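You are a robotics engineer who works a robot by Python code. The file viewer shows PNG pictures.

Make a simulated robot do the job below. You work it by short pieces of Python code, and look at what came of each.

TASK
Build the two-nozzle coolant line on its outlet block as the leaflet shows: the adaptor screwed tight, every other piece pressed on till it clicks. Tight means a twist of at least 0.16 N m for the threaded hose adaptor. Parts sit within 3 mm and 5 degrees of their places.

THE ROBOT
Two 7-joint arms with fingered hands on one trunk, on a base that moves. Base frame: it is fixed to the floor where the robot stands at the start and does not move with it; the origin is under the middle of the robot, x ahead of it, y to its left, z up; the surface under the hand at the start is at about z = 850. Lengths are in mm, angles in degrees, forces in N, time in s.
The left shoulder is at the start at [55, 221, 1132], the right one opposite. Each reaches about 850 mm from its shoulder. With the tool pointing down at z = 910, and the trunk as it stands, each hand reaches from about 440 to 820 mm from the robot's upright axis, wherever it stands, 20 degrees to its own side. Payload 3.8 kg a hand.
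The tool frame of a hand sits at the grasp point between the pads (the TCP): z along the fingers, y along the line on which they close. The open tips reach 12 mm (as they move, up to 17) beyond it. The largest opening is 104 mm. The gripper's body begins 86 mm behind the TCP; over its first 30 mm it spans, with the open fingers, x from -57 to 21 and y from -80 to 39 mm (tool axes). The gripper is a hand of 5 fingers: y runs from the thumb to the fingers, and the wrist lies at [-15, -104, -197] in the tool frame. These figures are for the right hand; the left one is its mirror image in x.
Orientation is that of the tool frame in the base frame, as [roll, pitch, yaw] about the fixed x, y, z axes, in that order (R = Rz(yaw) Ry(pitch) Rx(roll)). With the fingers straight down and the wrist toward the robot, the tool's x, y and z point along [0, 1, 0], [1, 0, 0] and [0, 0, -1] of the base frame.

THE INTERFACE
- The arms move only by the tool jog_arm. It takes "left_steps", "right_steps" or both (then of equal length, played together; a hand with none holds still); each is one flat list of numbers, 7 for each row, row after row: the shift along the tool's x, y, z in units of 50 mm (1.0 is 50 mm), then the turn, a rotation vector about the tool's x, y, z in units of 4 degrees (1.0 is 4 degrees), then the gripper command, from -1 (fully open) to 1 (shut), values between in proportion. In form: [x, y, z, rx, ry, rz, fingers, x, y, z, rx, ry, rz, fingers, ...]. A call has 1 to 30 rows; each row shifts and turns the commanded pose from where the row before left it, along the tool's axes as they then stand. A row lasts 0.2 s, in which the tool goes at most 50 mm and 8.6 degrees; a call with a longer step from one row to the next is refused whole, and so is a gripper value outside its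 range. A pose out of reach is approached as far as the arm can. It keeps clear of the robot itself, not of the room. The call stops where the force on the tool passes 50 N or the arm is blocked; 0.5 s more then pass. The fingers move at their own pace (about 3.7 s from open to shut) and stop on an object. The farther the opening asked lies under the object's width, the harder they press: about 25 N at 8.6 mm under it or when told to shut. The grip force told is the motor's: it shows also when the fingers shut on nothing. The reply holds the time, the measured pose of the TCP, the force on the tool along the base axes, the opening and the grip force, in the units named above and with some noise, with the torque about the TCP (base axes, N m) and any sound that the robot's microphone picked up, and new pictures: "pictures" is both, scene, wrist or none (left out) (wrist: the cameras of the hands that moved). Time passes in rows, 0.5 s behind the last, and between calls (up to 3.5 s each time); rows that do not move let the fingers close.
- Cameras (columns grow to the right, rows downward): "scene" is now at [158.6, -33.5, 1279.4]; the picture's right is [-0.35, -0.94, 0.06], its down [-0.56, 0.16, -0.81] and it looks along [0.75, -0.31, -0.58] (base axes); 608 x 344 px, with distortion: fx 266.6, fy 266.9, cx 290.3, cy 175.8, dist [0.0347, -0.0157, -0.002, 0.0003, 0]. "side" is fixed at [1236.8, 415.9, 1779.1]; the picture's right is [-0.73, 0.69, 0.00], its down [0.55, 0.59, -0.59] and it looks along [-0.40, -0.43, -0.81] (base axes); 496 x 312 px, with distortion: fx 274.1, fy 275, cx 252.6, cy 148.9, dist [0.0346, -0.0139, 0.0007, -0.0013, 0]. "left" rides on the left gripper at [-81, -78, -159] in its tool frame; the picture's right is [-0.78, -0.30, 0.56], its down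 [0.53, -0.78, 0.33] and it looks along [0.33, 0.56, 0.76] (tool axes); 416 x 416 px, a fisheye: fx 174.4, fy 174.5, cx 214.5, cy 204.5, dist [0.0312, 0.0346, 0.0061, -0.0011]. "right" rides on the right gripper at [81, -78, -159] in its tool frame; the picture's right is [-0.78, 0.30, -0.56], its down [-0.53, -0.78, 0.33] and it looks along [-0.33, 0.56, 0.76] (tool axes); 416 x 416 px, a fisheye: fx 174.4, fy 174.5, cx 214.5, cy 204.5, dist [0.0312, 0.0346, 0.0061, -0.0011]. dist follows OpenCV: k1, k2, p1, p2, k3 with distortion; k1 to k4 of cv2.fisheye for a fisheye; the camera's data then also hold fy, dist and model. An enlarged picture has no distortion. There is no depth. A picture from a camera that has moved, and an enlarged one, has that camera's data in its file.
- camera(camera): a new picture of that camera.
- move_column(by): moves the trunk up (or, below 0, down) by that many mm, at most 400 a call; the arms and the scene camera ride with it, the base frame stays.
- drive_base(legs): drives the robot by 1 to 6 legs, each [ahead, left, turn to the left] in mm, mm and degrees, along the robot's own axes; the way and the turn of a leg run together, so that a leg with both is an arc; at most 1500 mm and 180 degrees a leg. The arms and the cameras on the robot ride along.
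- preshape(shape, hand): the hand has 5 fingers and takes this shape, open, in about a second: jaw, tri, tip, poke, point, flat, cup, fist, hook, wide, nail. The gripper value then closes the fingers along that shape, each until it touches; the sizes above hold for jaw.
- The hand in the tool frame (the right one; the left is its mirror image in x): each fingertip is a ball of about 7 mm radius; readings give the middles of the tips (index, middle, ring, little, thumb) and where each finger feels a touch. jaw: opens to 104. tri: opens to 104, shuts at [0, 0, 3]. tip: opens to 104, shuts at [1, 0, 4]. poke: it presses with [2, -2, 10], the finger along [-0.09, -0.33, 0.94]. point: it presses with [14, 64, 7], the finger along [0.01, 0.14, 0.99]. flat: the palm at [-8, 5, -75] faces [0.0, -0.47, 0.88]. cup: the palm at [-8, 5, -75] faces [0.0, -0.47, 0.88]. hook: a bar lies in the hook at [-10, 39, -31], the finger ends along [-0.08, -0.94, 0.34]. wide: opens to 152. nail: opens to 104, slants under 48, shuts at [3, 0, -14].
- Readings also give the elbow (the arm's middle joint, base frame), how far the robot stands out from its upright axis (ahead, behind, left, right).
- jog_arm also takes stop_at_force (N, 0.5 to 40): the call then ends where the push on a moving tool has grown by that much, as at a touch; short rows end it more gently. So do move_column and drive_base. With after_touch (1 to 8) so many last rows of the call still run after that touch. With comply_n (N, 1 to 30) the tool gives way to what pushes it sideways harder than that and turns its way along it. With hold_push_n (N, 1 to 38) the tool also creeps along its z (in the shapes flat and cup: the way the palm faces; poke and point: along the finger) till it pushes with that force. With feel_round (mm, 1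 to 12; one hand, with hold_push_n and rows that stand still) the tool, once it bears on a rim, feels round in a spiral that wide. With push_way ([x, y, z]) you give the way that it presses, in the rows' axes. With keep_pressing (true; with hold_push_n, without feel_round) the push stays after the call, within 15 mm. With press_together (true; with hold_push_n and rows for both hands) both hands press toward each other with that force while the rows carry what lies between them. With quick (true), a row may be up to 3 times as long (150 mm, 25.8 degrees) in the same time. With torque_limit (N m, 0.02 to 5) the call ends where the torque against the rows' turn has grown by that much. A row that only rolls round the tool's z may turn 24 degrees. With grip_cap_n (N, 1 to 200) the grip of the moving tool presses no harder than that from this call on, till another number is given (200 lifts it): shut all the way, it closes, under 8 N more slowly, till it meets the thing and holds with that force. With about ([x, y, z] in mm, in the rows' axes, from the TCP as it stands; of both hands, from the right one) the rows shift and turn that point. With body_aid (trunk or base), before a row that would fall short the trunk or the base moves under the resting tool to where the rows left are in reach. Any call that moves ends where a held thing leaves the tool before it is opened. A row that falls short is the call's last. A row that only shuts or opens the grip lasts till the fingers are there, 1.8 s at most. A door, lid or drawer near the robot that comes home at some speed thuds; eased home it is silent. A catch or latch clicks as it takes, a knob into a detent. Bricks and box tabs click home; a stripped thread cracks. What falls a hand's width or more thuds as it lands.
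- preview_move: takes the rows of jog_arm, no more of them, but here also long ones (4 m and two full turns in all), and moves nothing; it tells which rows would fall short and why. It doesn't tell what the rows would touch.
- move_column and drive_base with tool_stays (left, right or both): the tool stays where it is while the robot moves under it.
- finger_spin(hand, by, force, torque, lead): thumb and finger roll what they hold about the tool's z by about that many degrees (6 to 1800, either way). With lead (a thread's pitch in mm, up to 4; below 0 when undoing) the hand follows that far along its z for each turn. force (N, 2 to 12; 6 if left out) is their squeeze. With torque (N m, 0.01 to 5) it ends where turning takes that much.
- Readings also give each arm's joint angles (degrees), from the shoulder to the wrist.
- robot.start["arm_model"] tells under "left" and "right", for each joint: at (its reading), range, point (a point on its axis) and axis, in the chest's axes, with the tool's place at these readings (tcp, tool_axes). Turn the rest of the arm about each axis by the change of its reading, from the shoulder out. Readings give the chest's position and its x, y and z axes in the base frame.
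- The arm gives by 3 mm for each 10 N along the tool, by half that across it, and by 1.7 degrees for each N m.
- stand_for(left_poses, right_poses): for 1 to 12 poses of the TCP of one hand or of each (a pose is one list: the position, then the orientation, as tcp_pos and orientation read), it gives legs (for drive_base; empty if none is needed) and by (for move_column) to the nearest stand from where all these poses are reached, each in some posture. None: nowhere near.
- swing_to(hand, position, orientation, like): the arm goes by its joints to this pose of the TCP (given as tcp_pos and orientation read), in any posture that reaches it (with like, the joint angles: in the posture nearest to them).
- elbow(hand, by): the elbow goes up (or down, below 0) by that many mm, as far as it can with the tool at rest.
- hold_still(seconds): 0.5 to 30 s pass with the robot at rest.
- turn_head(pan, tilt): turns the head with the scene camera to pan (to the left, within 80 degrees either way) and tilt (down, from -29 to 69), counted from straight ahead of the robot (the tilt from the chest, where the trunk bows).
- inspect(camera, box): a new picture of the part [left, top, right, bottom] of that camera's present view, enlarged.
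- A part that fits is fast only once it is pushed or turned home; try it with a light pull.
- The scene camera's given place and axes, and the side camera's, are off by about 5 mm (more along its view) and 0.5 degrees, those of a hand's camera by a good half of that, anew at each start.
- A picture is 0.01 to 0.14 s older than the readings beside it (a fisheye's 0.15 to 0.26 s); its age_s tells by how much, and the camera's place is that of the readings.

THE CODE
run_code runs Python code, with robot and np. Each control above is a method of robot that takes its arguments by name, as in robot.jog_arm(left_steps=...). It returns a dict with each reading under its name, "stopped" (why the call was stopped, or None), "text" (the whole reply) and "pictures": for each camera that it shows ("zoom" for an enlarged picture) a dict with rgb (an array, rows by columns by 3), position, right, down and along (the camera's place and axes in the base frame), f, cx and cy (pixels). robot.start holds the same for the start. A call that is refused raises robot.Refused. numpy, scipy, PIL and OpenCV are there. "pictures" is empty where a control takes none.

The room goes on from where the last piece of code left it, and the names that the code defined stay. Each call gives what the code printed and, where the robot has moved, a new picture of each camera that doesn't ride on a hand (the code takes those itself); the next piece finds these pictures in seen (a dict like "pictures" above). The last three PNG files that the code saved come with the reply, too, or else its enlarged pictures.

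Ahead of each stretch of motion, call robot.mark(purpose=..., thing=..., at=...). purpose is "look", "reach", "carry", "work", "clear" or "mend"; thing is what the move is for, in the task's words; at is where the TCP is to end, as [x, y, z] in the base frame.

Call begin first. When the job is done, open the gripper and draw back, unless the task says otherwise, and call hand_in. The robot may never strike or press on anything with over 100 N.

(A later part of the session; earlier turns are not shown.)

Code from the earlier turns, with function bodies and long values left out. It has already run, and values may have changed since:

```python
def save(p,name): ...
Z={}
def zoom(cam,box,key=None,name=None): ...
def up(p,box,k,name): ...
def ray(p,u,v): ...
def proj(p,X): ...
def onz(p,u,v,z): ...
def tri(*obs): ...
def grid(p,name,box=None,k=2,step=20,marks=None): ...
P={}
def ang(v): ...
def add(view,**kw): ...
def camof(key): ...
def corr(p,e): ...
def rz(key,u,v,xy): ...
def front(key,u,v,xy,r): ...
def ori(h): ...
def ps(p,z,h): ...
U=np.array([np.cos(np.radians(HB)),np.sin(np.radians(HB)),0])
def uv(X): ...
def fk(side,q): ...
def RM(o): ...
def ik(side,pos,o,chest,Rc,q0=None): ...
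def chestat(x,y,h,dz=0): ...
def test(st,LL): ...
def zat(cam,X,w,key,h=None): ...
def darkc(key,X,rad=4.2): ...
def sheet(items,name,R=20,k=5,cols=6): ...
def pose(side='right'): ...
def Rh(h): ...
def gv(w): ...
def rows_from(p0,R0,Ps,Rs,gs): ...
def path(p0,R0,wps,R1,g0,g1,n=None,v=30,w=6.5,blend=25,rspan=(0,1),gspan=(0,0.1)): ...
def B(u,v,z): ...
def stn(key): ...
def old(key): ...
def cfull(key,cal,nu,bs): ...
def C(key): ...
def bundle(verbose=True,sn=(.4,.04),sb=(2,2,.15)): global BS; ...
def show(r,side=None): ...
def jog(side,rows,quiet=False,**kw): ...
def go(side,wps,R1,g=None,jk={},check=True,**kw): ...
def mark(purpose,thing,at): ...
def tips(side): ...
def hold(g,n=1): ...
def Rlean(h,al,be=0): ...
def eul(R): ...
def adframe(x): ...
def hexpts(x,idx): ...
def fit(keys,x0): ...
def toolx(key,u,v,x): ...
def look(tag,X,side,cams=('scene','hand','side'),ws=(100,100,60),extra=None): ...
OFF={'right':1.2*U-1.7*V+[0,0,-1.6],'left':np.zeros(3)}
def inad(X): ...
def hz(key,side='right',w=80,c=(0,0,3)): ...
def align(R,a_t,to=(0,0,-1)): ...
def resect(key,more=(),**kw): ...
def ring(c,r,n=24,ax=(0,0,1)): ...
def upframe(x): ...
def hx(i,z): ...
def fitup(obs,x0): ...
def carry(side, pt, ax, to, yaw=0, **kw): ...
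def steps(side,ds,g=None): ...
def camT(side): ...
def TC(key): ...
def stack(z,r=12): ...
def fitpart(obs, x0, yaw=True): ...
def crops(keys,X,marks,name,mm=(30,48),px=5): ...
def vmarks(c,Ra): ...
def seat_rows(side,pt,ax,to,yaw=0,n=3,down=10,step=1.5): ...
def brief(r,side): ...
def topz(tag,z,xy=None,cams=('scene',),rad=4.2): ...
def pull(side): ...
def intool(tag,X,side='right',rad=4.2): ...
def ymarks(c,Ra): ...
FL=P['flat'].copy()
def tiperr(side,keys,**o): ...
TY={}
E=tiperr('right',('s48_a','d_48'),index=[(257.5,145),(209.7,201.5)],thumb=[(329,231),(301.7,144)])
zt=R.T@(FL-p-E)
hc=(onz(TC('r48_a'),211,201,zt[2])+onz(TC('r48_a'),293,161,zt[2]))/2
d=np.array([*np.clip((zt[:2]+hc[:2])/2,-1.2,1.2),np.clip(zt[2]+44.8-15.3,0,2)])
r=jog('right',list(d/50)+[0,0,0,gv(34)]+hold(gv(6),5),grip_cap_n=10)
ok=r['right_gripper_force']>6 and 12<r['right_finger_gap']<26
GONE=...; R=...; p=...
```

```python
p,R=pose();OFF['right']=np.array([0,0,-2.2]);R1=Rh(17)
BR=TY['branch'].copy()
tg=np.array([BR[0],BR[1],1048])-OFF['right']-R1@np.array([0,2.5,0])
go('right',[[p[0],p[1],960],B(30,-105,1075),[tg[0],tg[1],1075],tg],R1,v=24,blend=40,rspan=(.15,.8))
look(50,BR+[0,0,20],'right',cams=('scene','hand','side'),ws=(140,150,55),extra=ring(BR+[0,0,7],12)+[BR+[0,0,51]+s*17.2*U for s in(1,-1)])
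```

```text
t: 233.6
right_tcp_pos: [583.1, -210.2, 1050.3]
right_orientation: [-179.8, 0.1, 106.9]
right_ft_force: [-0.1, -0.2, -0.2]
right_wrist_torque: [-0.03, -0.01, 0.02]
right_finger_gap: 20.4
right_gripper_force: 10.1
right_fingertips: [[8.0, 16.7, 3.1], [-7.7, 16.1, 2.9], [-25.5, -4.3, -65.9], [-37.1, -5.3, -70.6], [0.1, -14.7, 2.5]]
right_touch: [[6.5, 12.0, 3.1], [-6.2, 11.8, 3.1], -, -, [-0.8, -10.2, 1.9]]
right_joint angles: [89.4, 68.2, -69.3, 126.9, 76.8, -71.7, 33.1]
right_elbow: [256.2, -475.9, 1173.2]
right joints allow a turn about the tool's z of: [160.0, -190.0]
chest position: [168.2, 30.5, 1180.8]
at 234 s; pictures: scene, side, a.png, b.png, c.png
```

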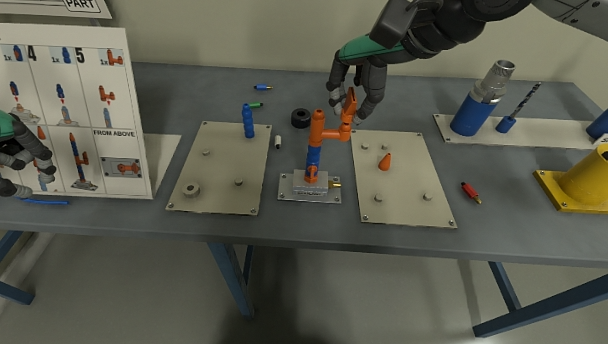

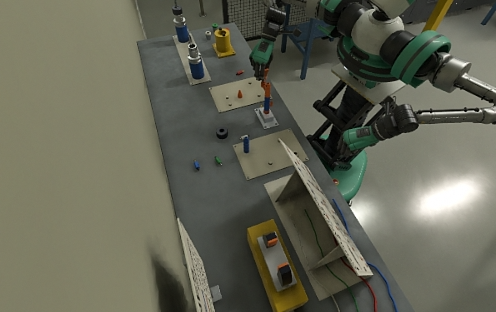

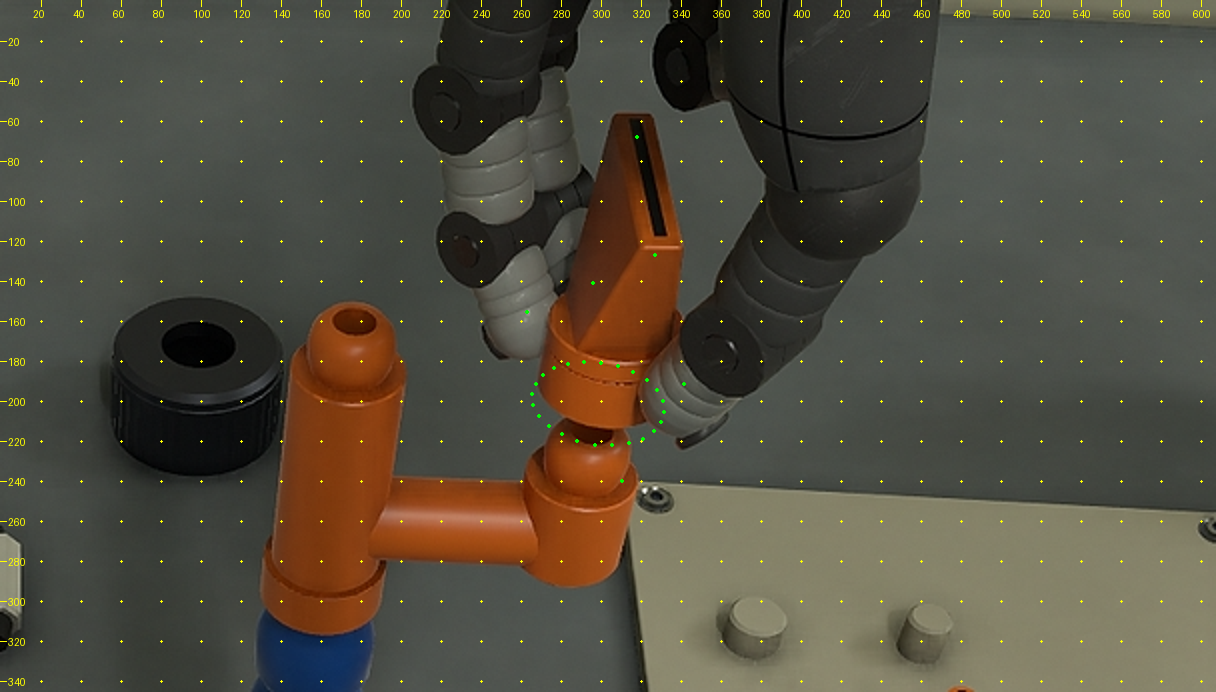

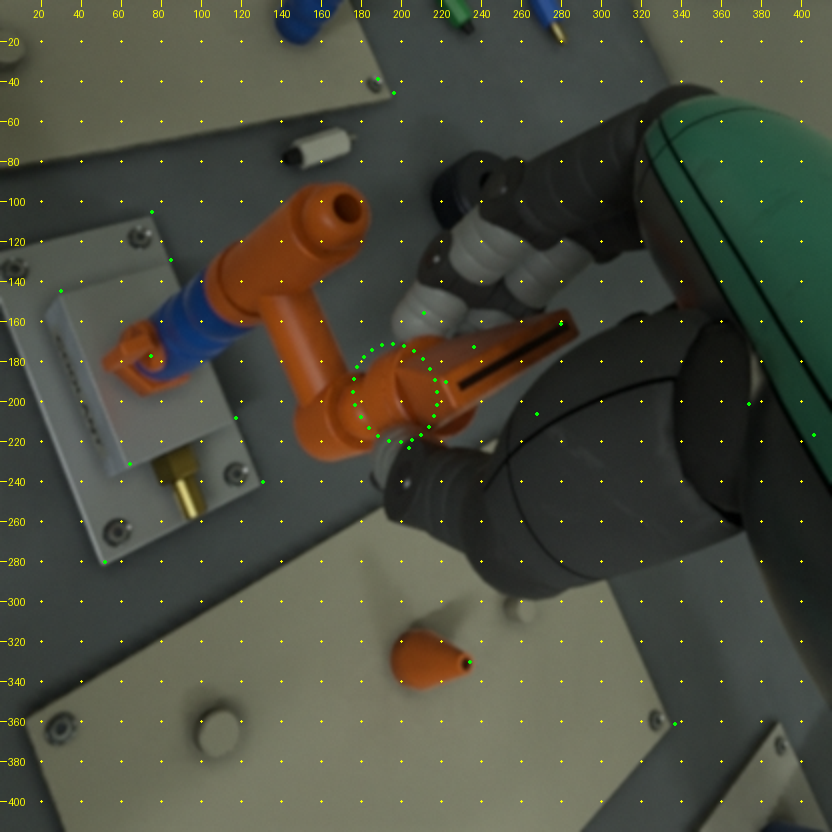

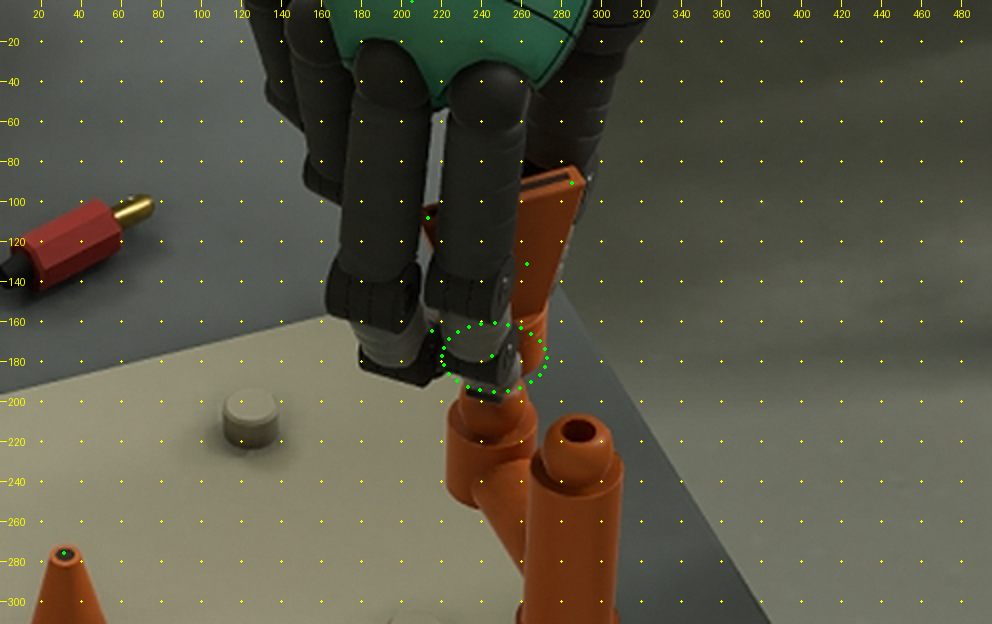

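```python
resect('r50_a',b_nr=(63,232.5),p_fr=(129.5,241.7),p_nr=(50.5,281.5),p_fl=(74.3,107),round=(232.3,331.3),Lcorner_fr=(194.7,48),Rcorner_fr=(335,362.5),more=[('r50_a',TY['main'],(173,103))])
obs=[('p','s50_a',[17.2,0,43.5],317.3,58.7),('p','s50_a',[-17.2,0,43.5],329.7,117.3),('p','r50_a',[17.2,0,43.5],282.5,161.5),('p','r50_a',[-17.2,0,43.5],228.5,192.3),('p','d_50',[-17.2,0,43.5],284,87.3),
('r','s50_a',(11.8,0),268,191),('r','s50_a',(11.8,0),300,213),('r','s50_a',(11.8,0),280,207),('r','r50_a',(11.8,0),182,196),('r','d_50',(11.8,0),270.5,175),('r','s50_a',(11.8,15),273.7,157),('c','d_50',11.8,272.3,160)]
c,Ra=fitpart(obs,[0,-46,1035,0,0,-22.8])
def fmarks(c,Ra): return ring(c,11.8,ax=Ra[:,2])+ring(c+15*Ra[:,2],11.8,ax=Ra[:,2])+[c+Ra@np.array([s*17.2,0,43.5]) for s in(1,-1)]
crops(['s50_a','r50_a','d_50'],c+[0,0,12],fmarks(c,Ra)+ring(BR,4,12),'',mm=(30,45))
```

```text
r50_a [-0.02 -1.62 -1.33  0.    0.2  -0.12] 0.6930401290895248
bottom uvz [   1.31  -46.09 1036.56] tilt to u,v [0.25 0.39] yaw -21.2 sd [0.21 0.23 0.18 0.33 0.37 0.42] 
res [-0.1  0.3 -0.4  0.3  0.5 -0.3 -1.  -0.2 -0.9 -1.2 -0.4  0.3  0.5 -1.9 -0.   0.5  1. ]
at 234 s; pictures: a.png, b.png, c.png
```

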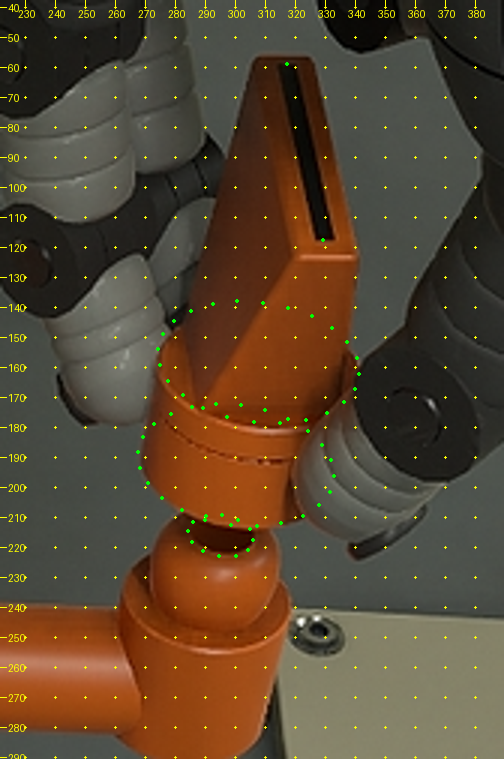

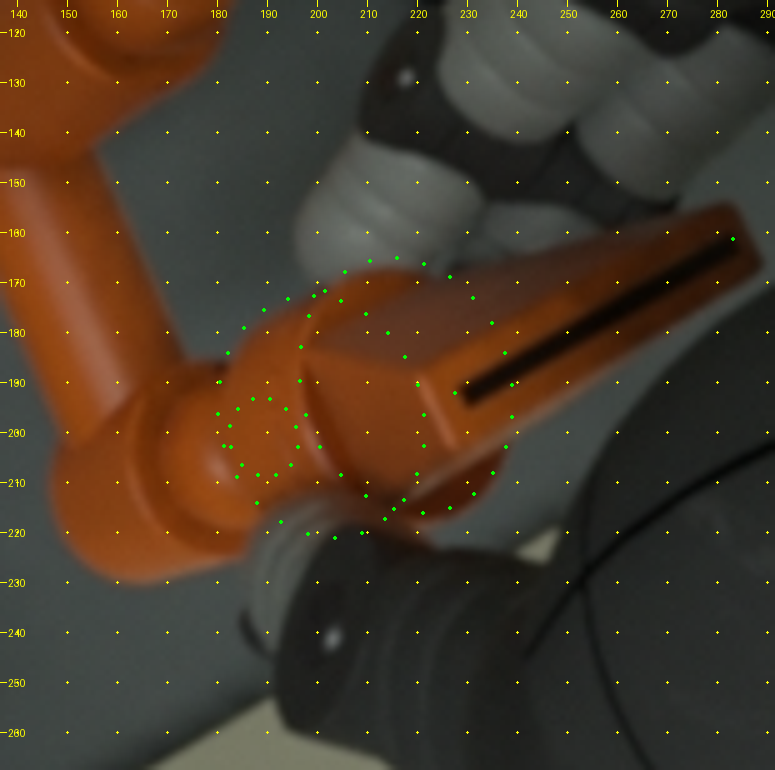

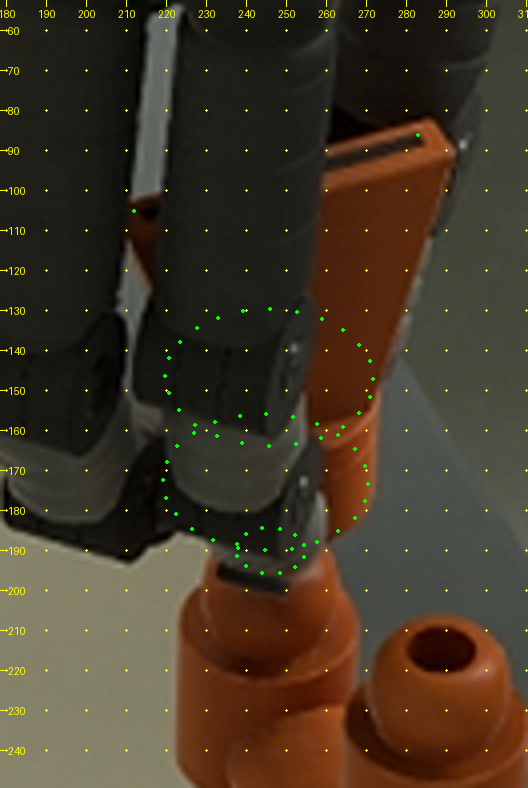

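```python
mark('work','flat nozzle',[BR[0],BR[1],1031])
r=jog('right',seat_rows('right',c,Ra[:,2],BR+[0,0,1.5],yaw=-1.1,down=18),stop_at_force=7,grip_cap_n=13)
if 'snap' in r['text']: pull('right')
look(51,BR+[0,0,10],'right',cams=('scene','hand','side'),ws=(140,150,55),extra=ring(BR+[0,0,-9.3],12)+[BR+[0,0,34.2]+s*17.2*U for s in(1,-1)]+[TY['main']])
```

```text
t: 236.1
right_tcp_pos: [581.6, -209.5, 1035.7]
right_orientation: [179.7, 0.0, 106.1]
right_ft_force: [-0.4, 0.4, 2.2]
right_wrist_torque: [0.0, -0.01, -0.03]
right_finger_gap: 18.5
right_gripper_force: 12.9
right_fingertips: [[8.9, 15.4, 4.6], [-8.9, 16.8, 2.9], [-25.5, -4.3, -65.9], [-37.1, -5.3, -70.6], [0.5, -14.2, 3.3]]
right_touch: [[6.1, 12.7, 2.6], [-6.9, 11.6, 2.7], -, -, [0.0, -10.3, 3.2]]
right_joint angles: [87.6, 68.8, -70.0, 128.0, 74.2, -70.0, 34.7]
right_elbow: [250.7, -472.0, 1167.1]
right joints allow a turn about the tool's z of: [140.0, -200.0]
chest position: [167.8, 30.5, 1180.8]
stopped in row 10 (right hand): the force on the tool changed by as much as was asked; the commanded pose now lies on the row's line, as far along as the tool got
STOPPED stopped in row 10 (right hand): the force on the tool changed by as much as was asked; the commanded pose now lies on the row's line, as far along as the tool got
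at 236 s; pictures: scene, side, a.png, b.png, c.png
```

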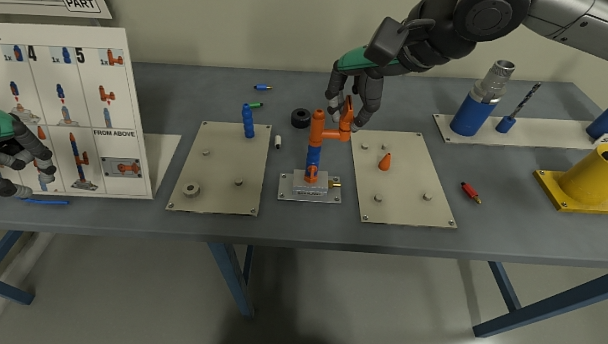

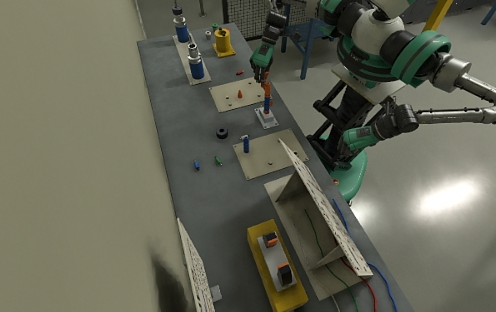

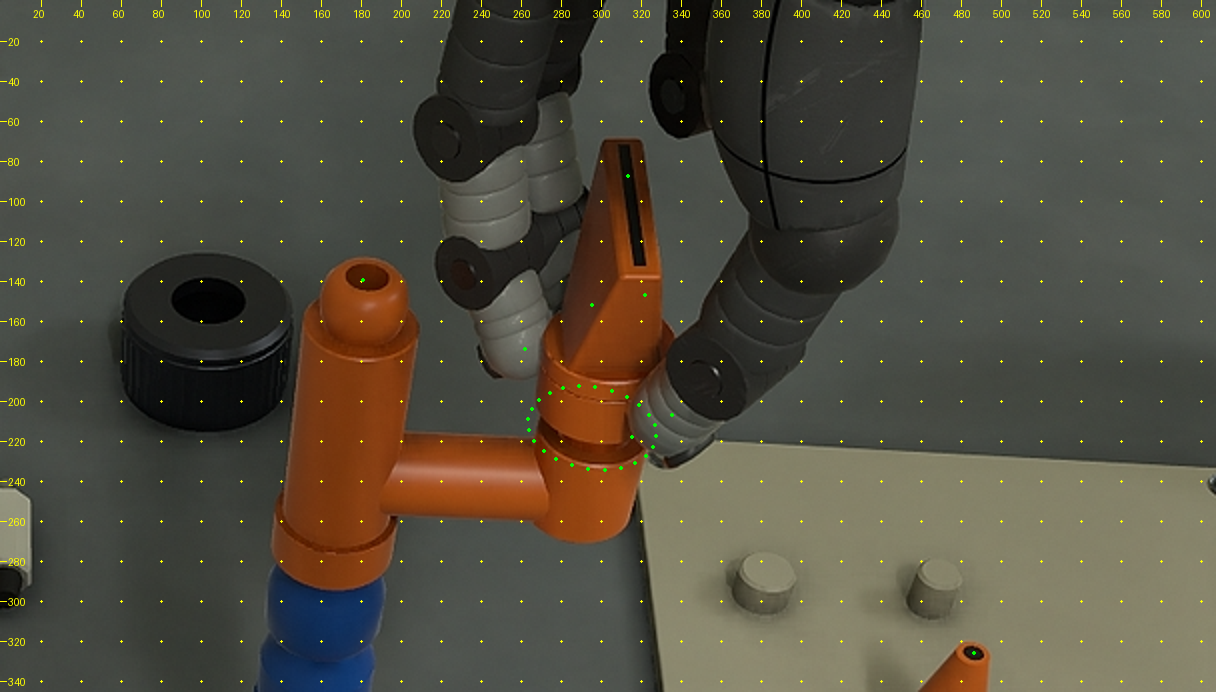

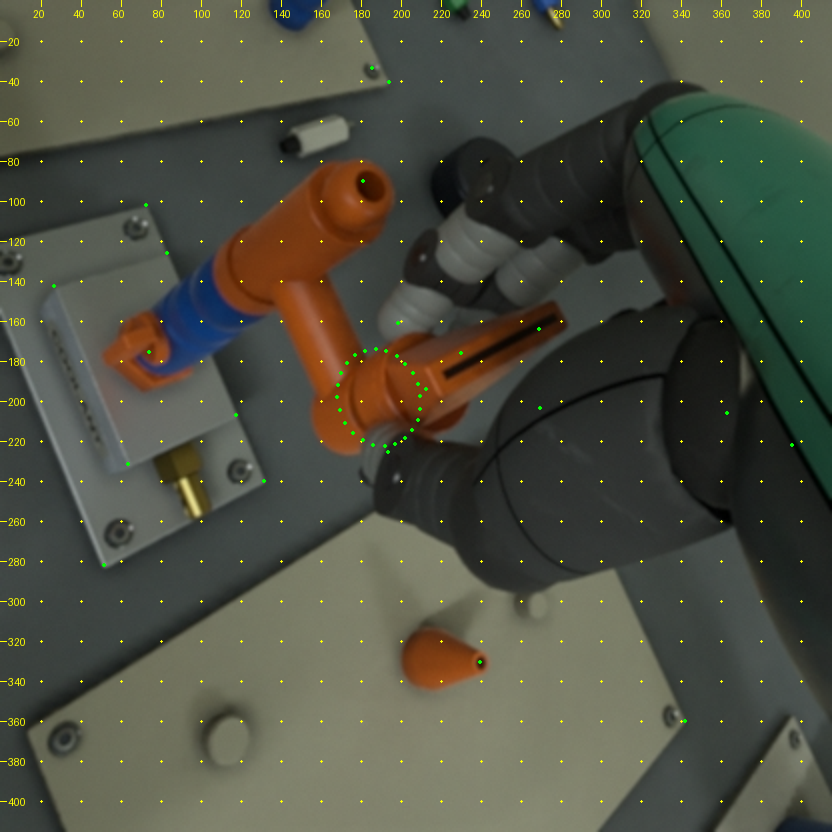

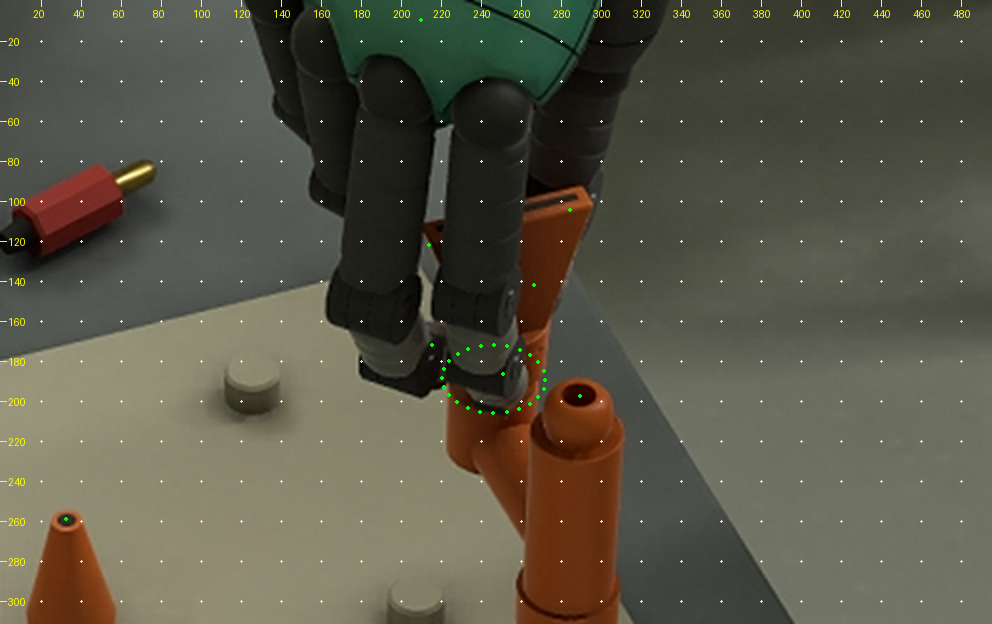

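```python
resect('r51_a',b_nr=(63.5,232),p_fr=(131.5,240.5),p_nr=(51.5,282.5),p_fl=(72.7,102.5),round=(240,330.7),Lcorner_fr=(194,41.5),Rcorner_fr=(341.7,360))
X,res=tri((C('s51_a'),183.3,138),(C('r51_a'),184.5,91.7),(C('d_51'),288.7,196.3));print('main top',uv(X),res)
obs=[('p','s51_a',[17.2,0,43.5],311.3,71.5),('p','s51_a',[-17.2,0,43.5],319,132),('p','r51_a',[17.2,0,43.5],276.5,157.7),('p','r51_a',[-17.2,0,43.5],221.5,186.3),('p','d_51',[-17.2,0,43.5],287.7,97.3),('p','d_51',[17.2,0,43.5],216.5,113.5),
('r','s51_a',(11.8,0),267.5,199),('r','s51_a',(11.8,0),300,221),('r','s51_a',(11.8,0),280,215),('r','r51_a',(11.8,0),178.5,196),('r','s51_a',(11.8,15),271,170),('c','d_51',11.8,273,170)]
c,Ra=fitpart(obs,[0,-46,1023,0,0,-22.8])
print('branch');cb,Rb=fitpart([('c','s51_a',10.5,319,240),('r','s51_a',(10.5,0),292,270.5),('r','s51_a',(10.5,0),314,258),('r','s51_a',(10.5,0),268,258),('r','s51_a',(10.5,20),296,231),('r','s51_a',(10.5,20),269,218),('c','d_51',10.5,223,210),('c','d_51',10.5,222.5,220),('r','d_51',(10.5,0),236,235.5),('r','r51_a',(10.5,0),155.5,207),('r','r51_a',(10.5,0),172,226)],[0,-46,997,0,0,0])
crops(['s51_a','r51_a','d_51'],c+[0,0,5],fmarks(c,Ra)+ring(cb,10.5,12)+ring(cb+20*Rb[:,2],10.5,12),'',mm=(30,45))
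```

```text
r51_a [-0.04 -0.28 -0.37  0.02  0.01  0.03] 0.5073160922722764
main top [  -0.18   -0.52 1049.01] [0.14617766097337043, 0.568315044872378, 0.4594590255704898]
bottom uvz [   0.96  -46.31 1023.29] tilt to u,v [-0.68  3.1 ] yaw -22.9 sd [0.24 0.24 0.16 0.33 0.36 0.4 ] 
res [-0.  -0.2  0.1 -0.3  0.2 -0.9 -2.2 -0.  -0.9 -0.7 -0.9 -0.3 -0.3  0.7 -0.1 -2.9  1.1  1.3]
branch
bottom uvz [  0.84 -46.81 998.04] tilt to u,v [-1.95  3.04] yaw -471.0 sd [  0.21   0.35   0.4    1.69   1.44 196.  ] 
res [ 0.3  1.  -0.7 -2.6  0.2  0.3 -0.8 -1.3  1.4 -1.  -0.2]
at 236 s; pictures: a.png, b.png, c.png
```

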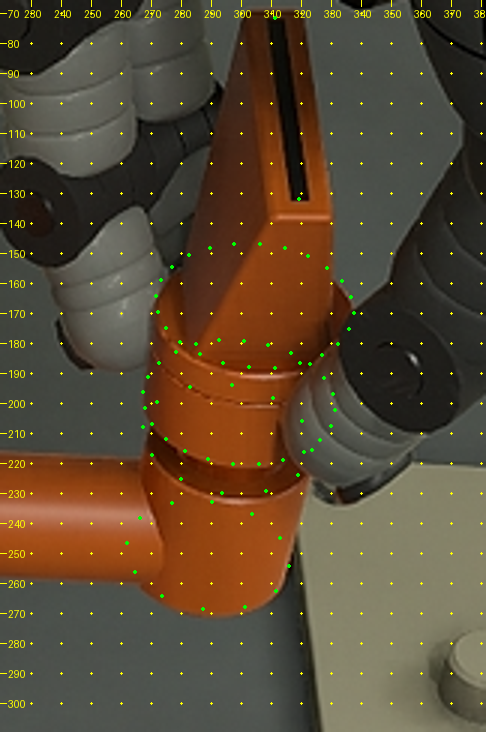

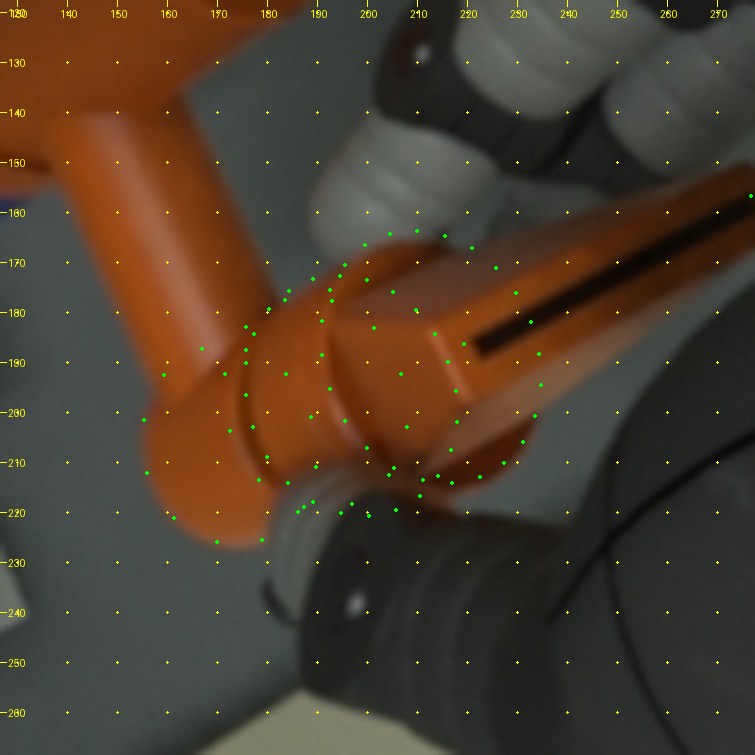

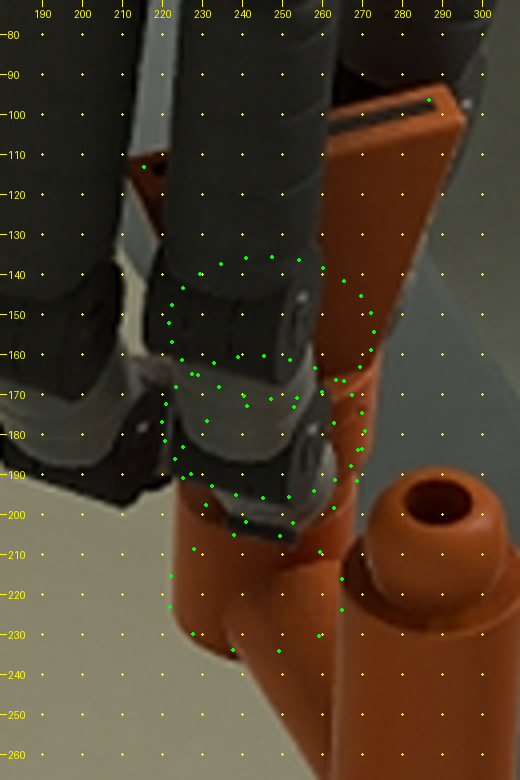

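```python
r=jog('right',seat_rows('right',c,Ra[:,2],B(1.15,-46.55,1025.3),yaw=0.3,n=3,down=0),quiet=True);brief(r,'right')
r=jog('right',steps('right',[[0,0,-1.0]]*12),stop_at_force=4)
look(52,BR+[0,0,10],'right',cams=('scene','hand','side'),ws=(140,150,55),extra=ring(BR+[0,0,-9.3],12)+[BR+[0,0,34.2]+s*17.2*U for s in(1,-1)]+[TY['main']])
```

```text
{'tcp_pos': [582.5, -210.5, 1037.0], 'ft_force': [0.1, 0.7, -0.7], 'gripper_force': 9.2}
t: 238.5
right_tcp_pos: [581.7, -210.6, 1035.9]
right_orientation: [178.2, -3.0, 106.1]
right_ft_force: [0.4, -0.2, 1.8]
right_wrist_torque: [0.01, -0.02, 0.01]
right_finger_gap: 19.1
right_gripper_force: 12.5
right_fingertips: [[7.9, 17.4, 2.9], [-8.8, 15.7, 3.0], [-25.5, -4.3, -65.9], [-37.1, -5.3, -70.6], [0.3, -15.1, 2.4]]
right_touch: [[5.9, 12.5, 2.6], [-5.6, 12.4, 2.6], -, -, [-0.1, -9.9, 3.3]]
right_joint angles: [86.1, 71.2, -69.2, 128.2, 76.2, -66.1, 33.9]
right_elbow: [245.5, -479.6, 1166.5]
right joints allow a turn about the tool's z of: [140.0, -200.0]
chest position: [168.2, 30.5, 1180.8]
stopped in row 5 (right hand): the force on the tool changed by as much as was asked; the commanded pose now lies on the row's line, as far along as the tool got
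STOPPED stopped in row 5 (right hand): the force on the tool changed by as much as was asked; the commanded pose now lies on the row's line, as far along as the tool got
at 239 s; pictures: scene, side, a.png, b.png, c.png
```

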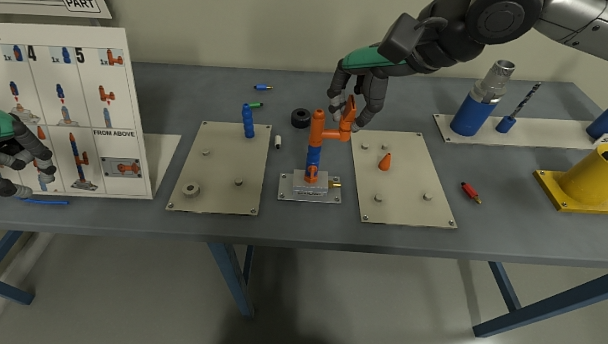

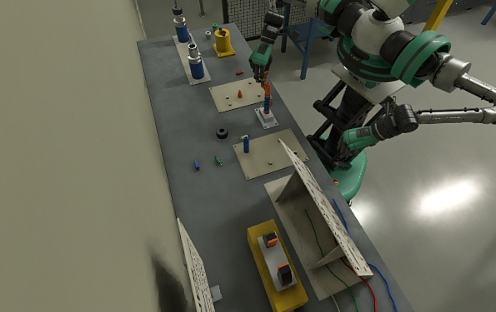

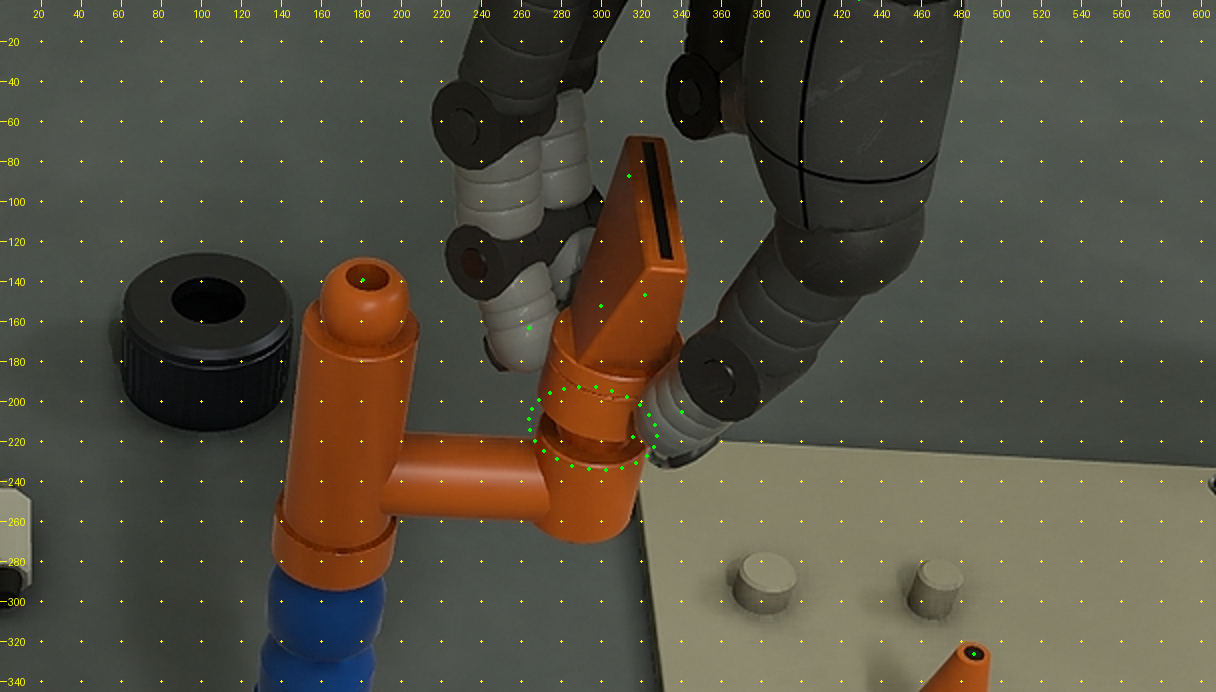

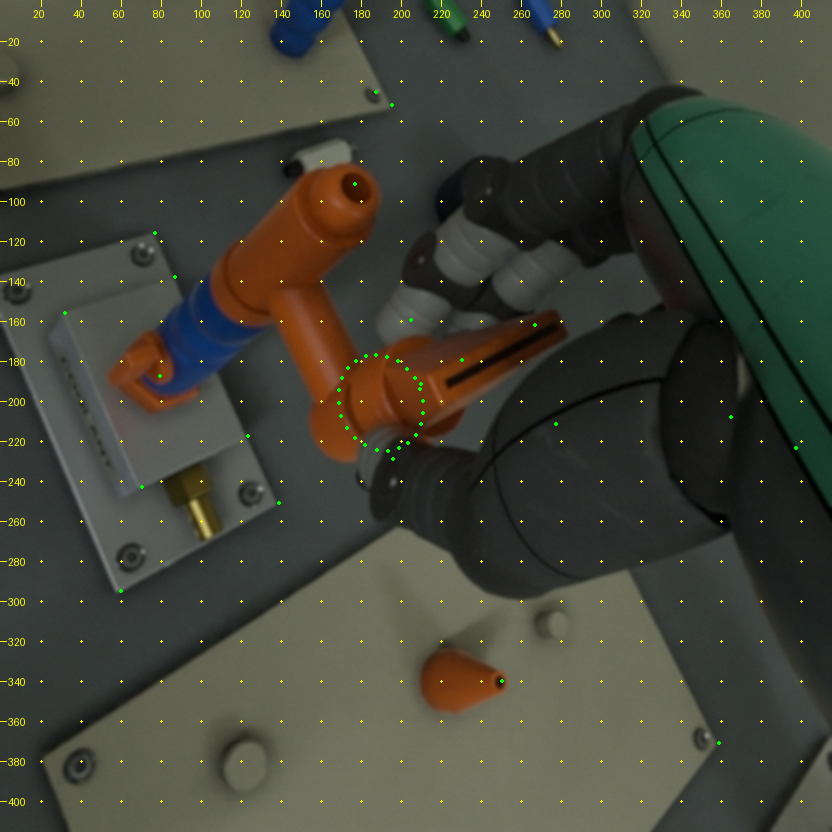

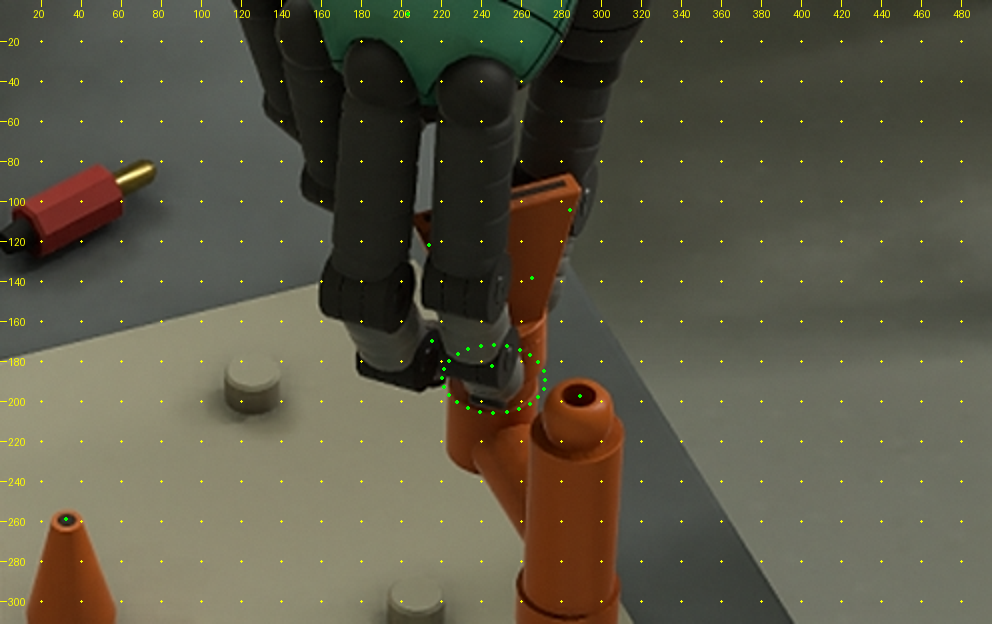

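```python
BR=TY['branch']
look(53,BR+np.array([0,0,8]),'right',ws=(90,90,70))
```

```text
at 239 s; pictures: a.png, b.png, c.png
```

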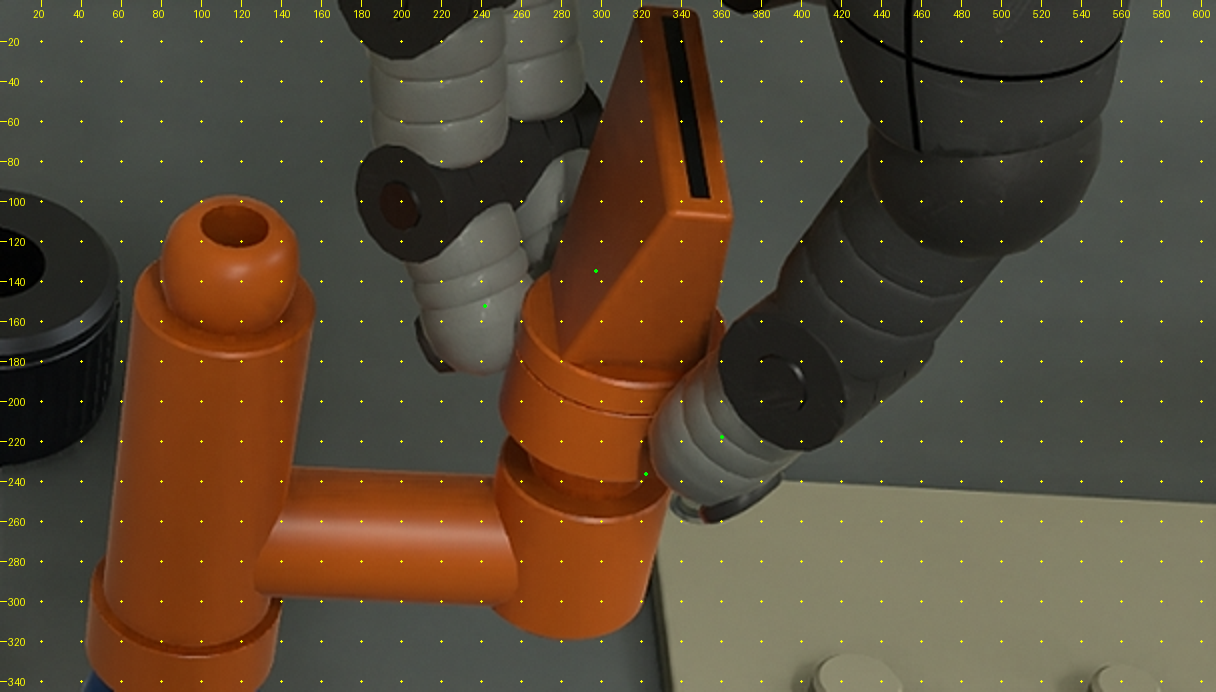

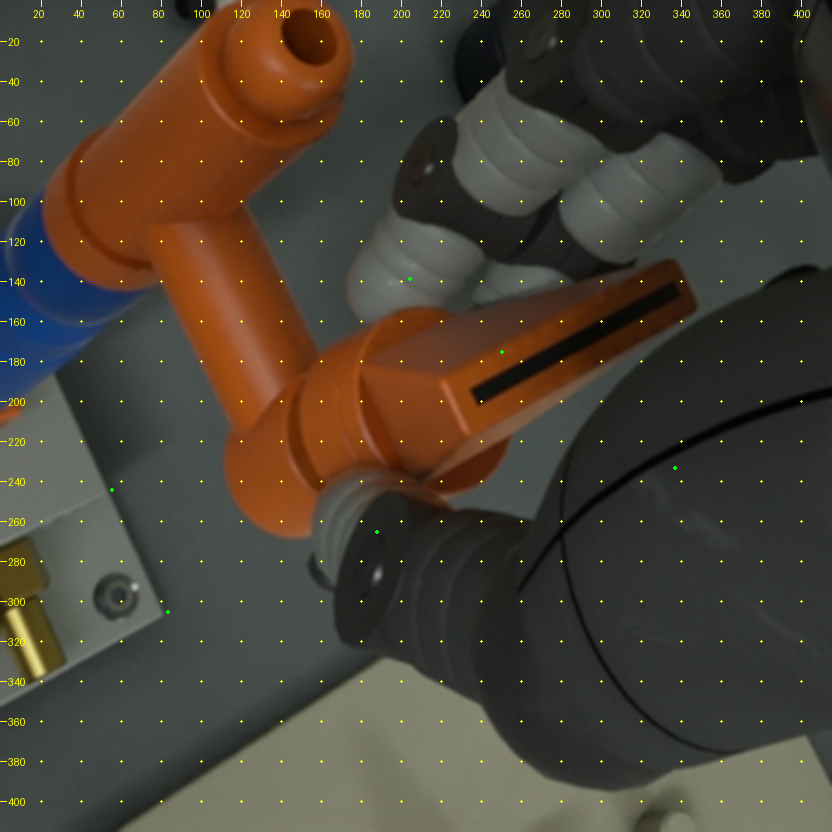

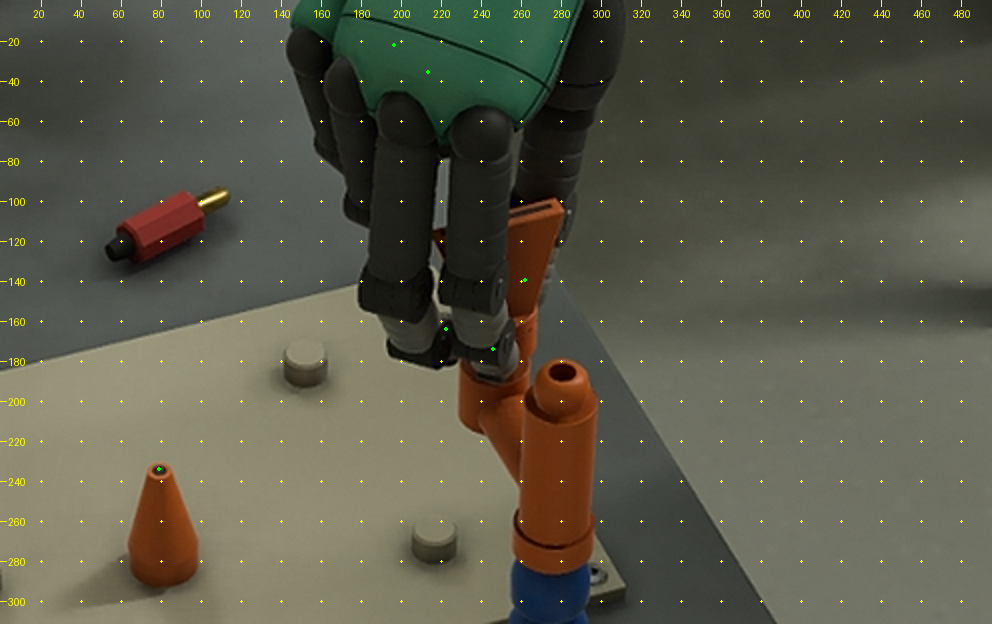

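```python
grid(Z['s53_a'],'a.png',box=(225,150,385,330),k=6,step=10)
grid(Z['r53_a'],'b.png',box=(100,130,270,290),k=6,step=10)
grid(Z['d_53'],'c.png',box=(200,90,310,230),k=7,step=10)
print(TY)
```

```text
{'main': array([ 601.56, -165.48, 1048.55]), 'branch': array([ 584.55, -208.54, 1026.32])}
at 239 s; pictures: a.png, b.png, c.png
```

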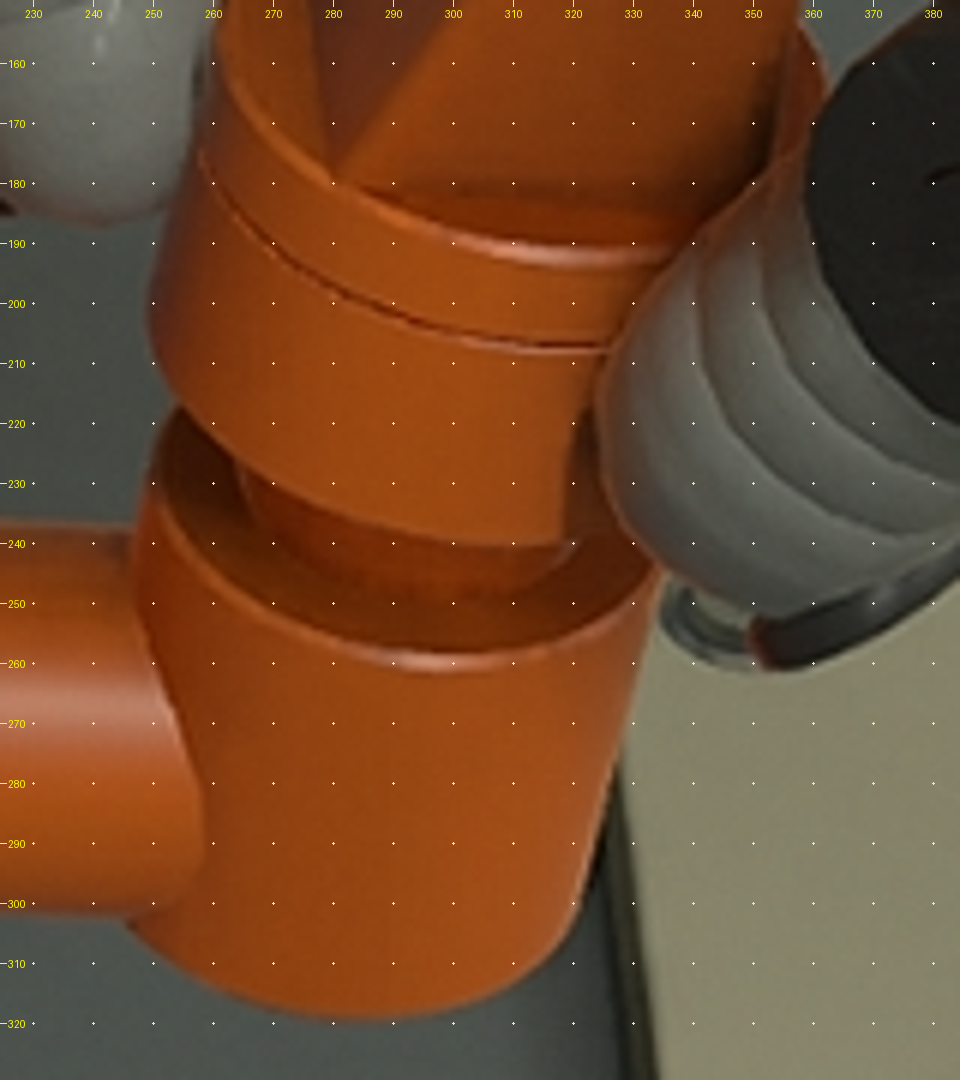

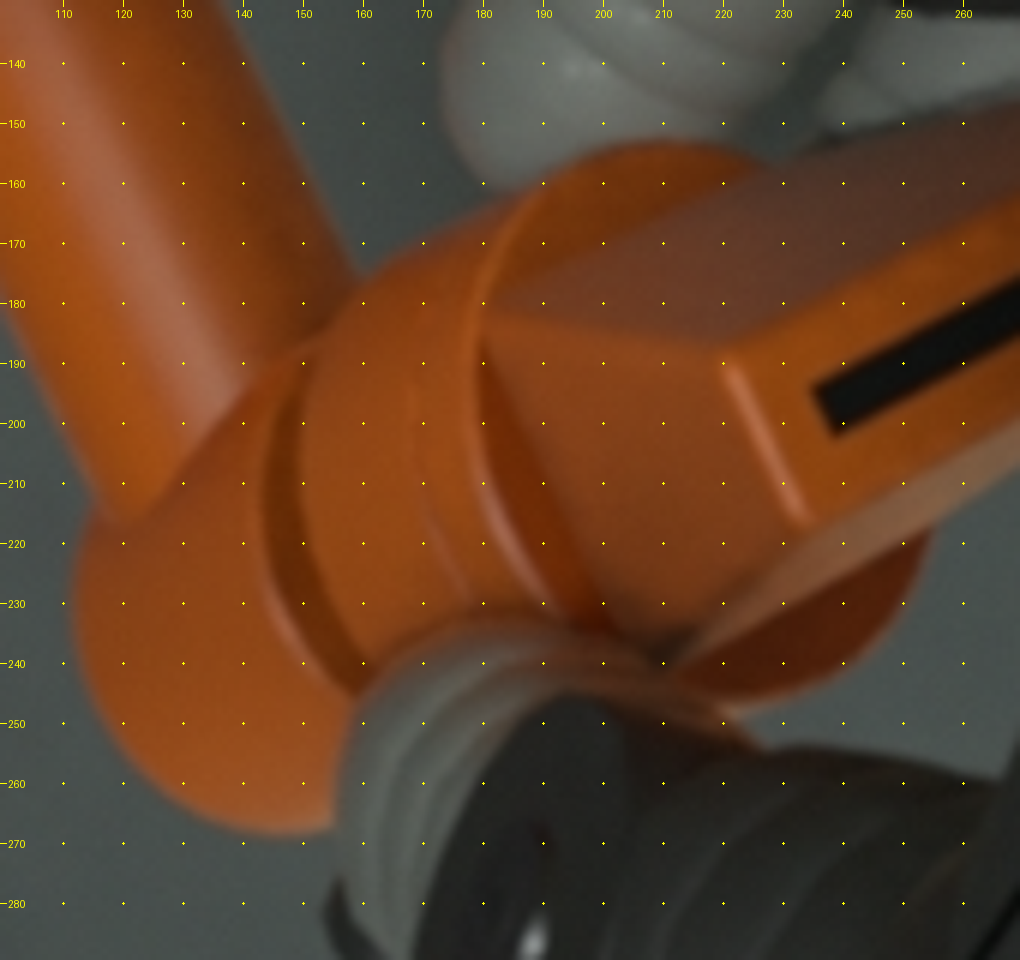

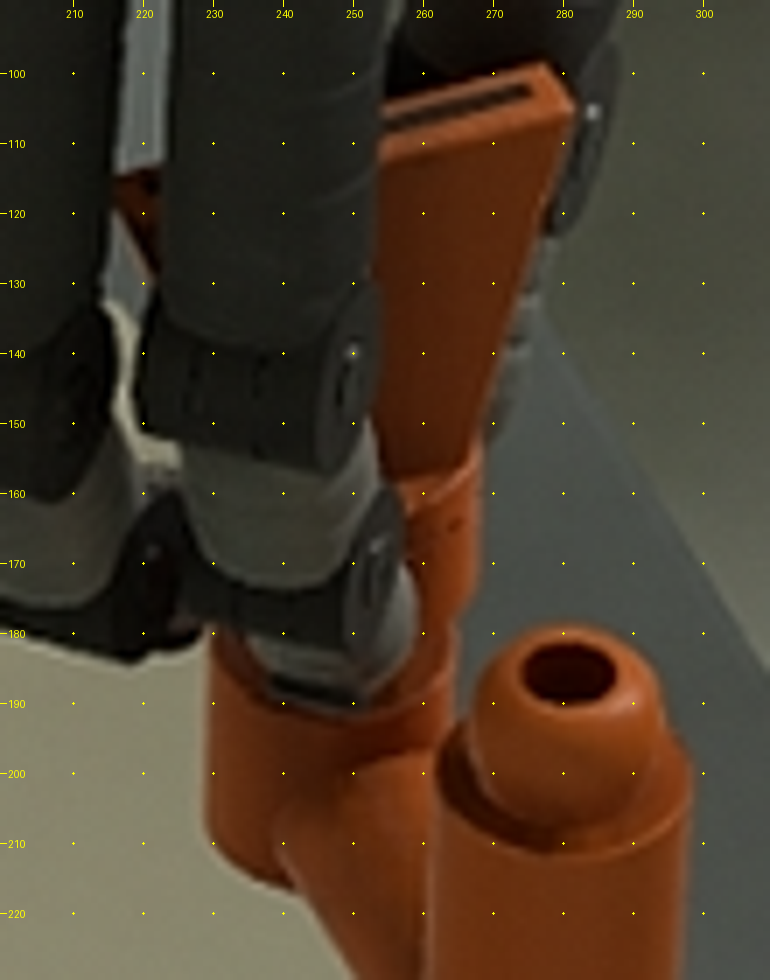

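```python
for k in('s53_a','r53_a','d_53'): print(k,darkc(k,TY['main']))
cs=darkc('s53_a',TY['main']);cd=darkc('d_53',TY['main']);cr=darkc('r53_a',TY['main'])
M=tri([(C('s53_a'),*cs),(C('d_53'),*cd)]) if False else None
```

```text
s53_a (np.float64(117.10708117443869), np.float64(112.83592400690847))
r53_a None
d_53 (np.float64(280.659793814433), np.float64(185.87628865979383))
at 239 s; pictures: none, as the robot has not moved
```

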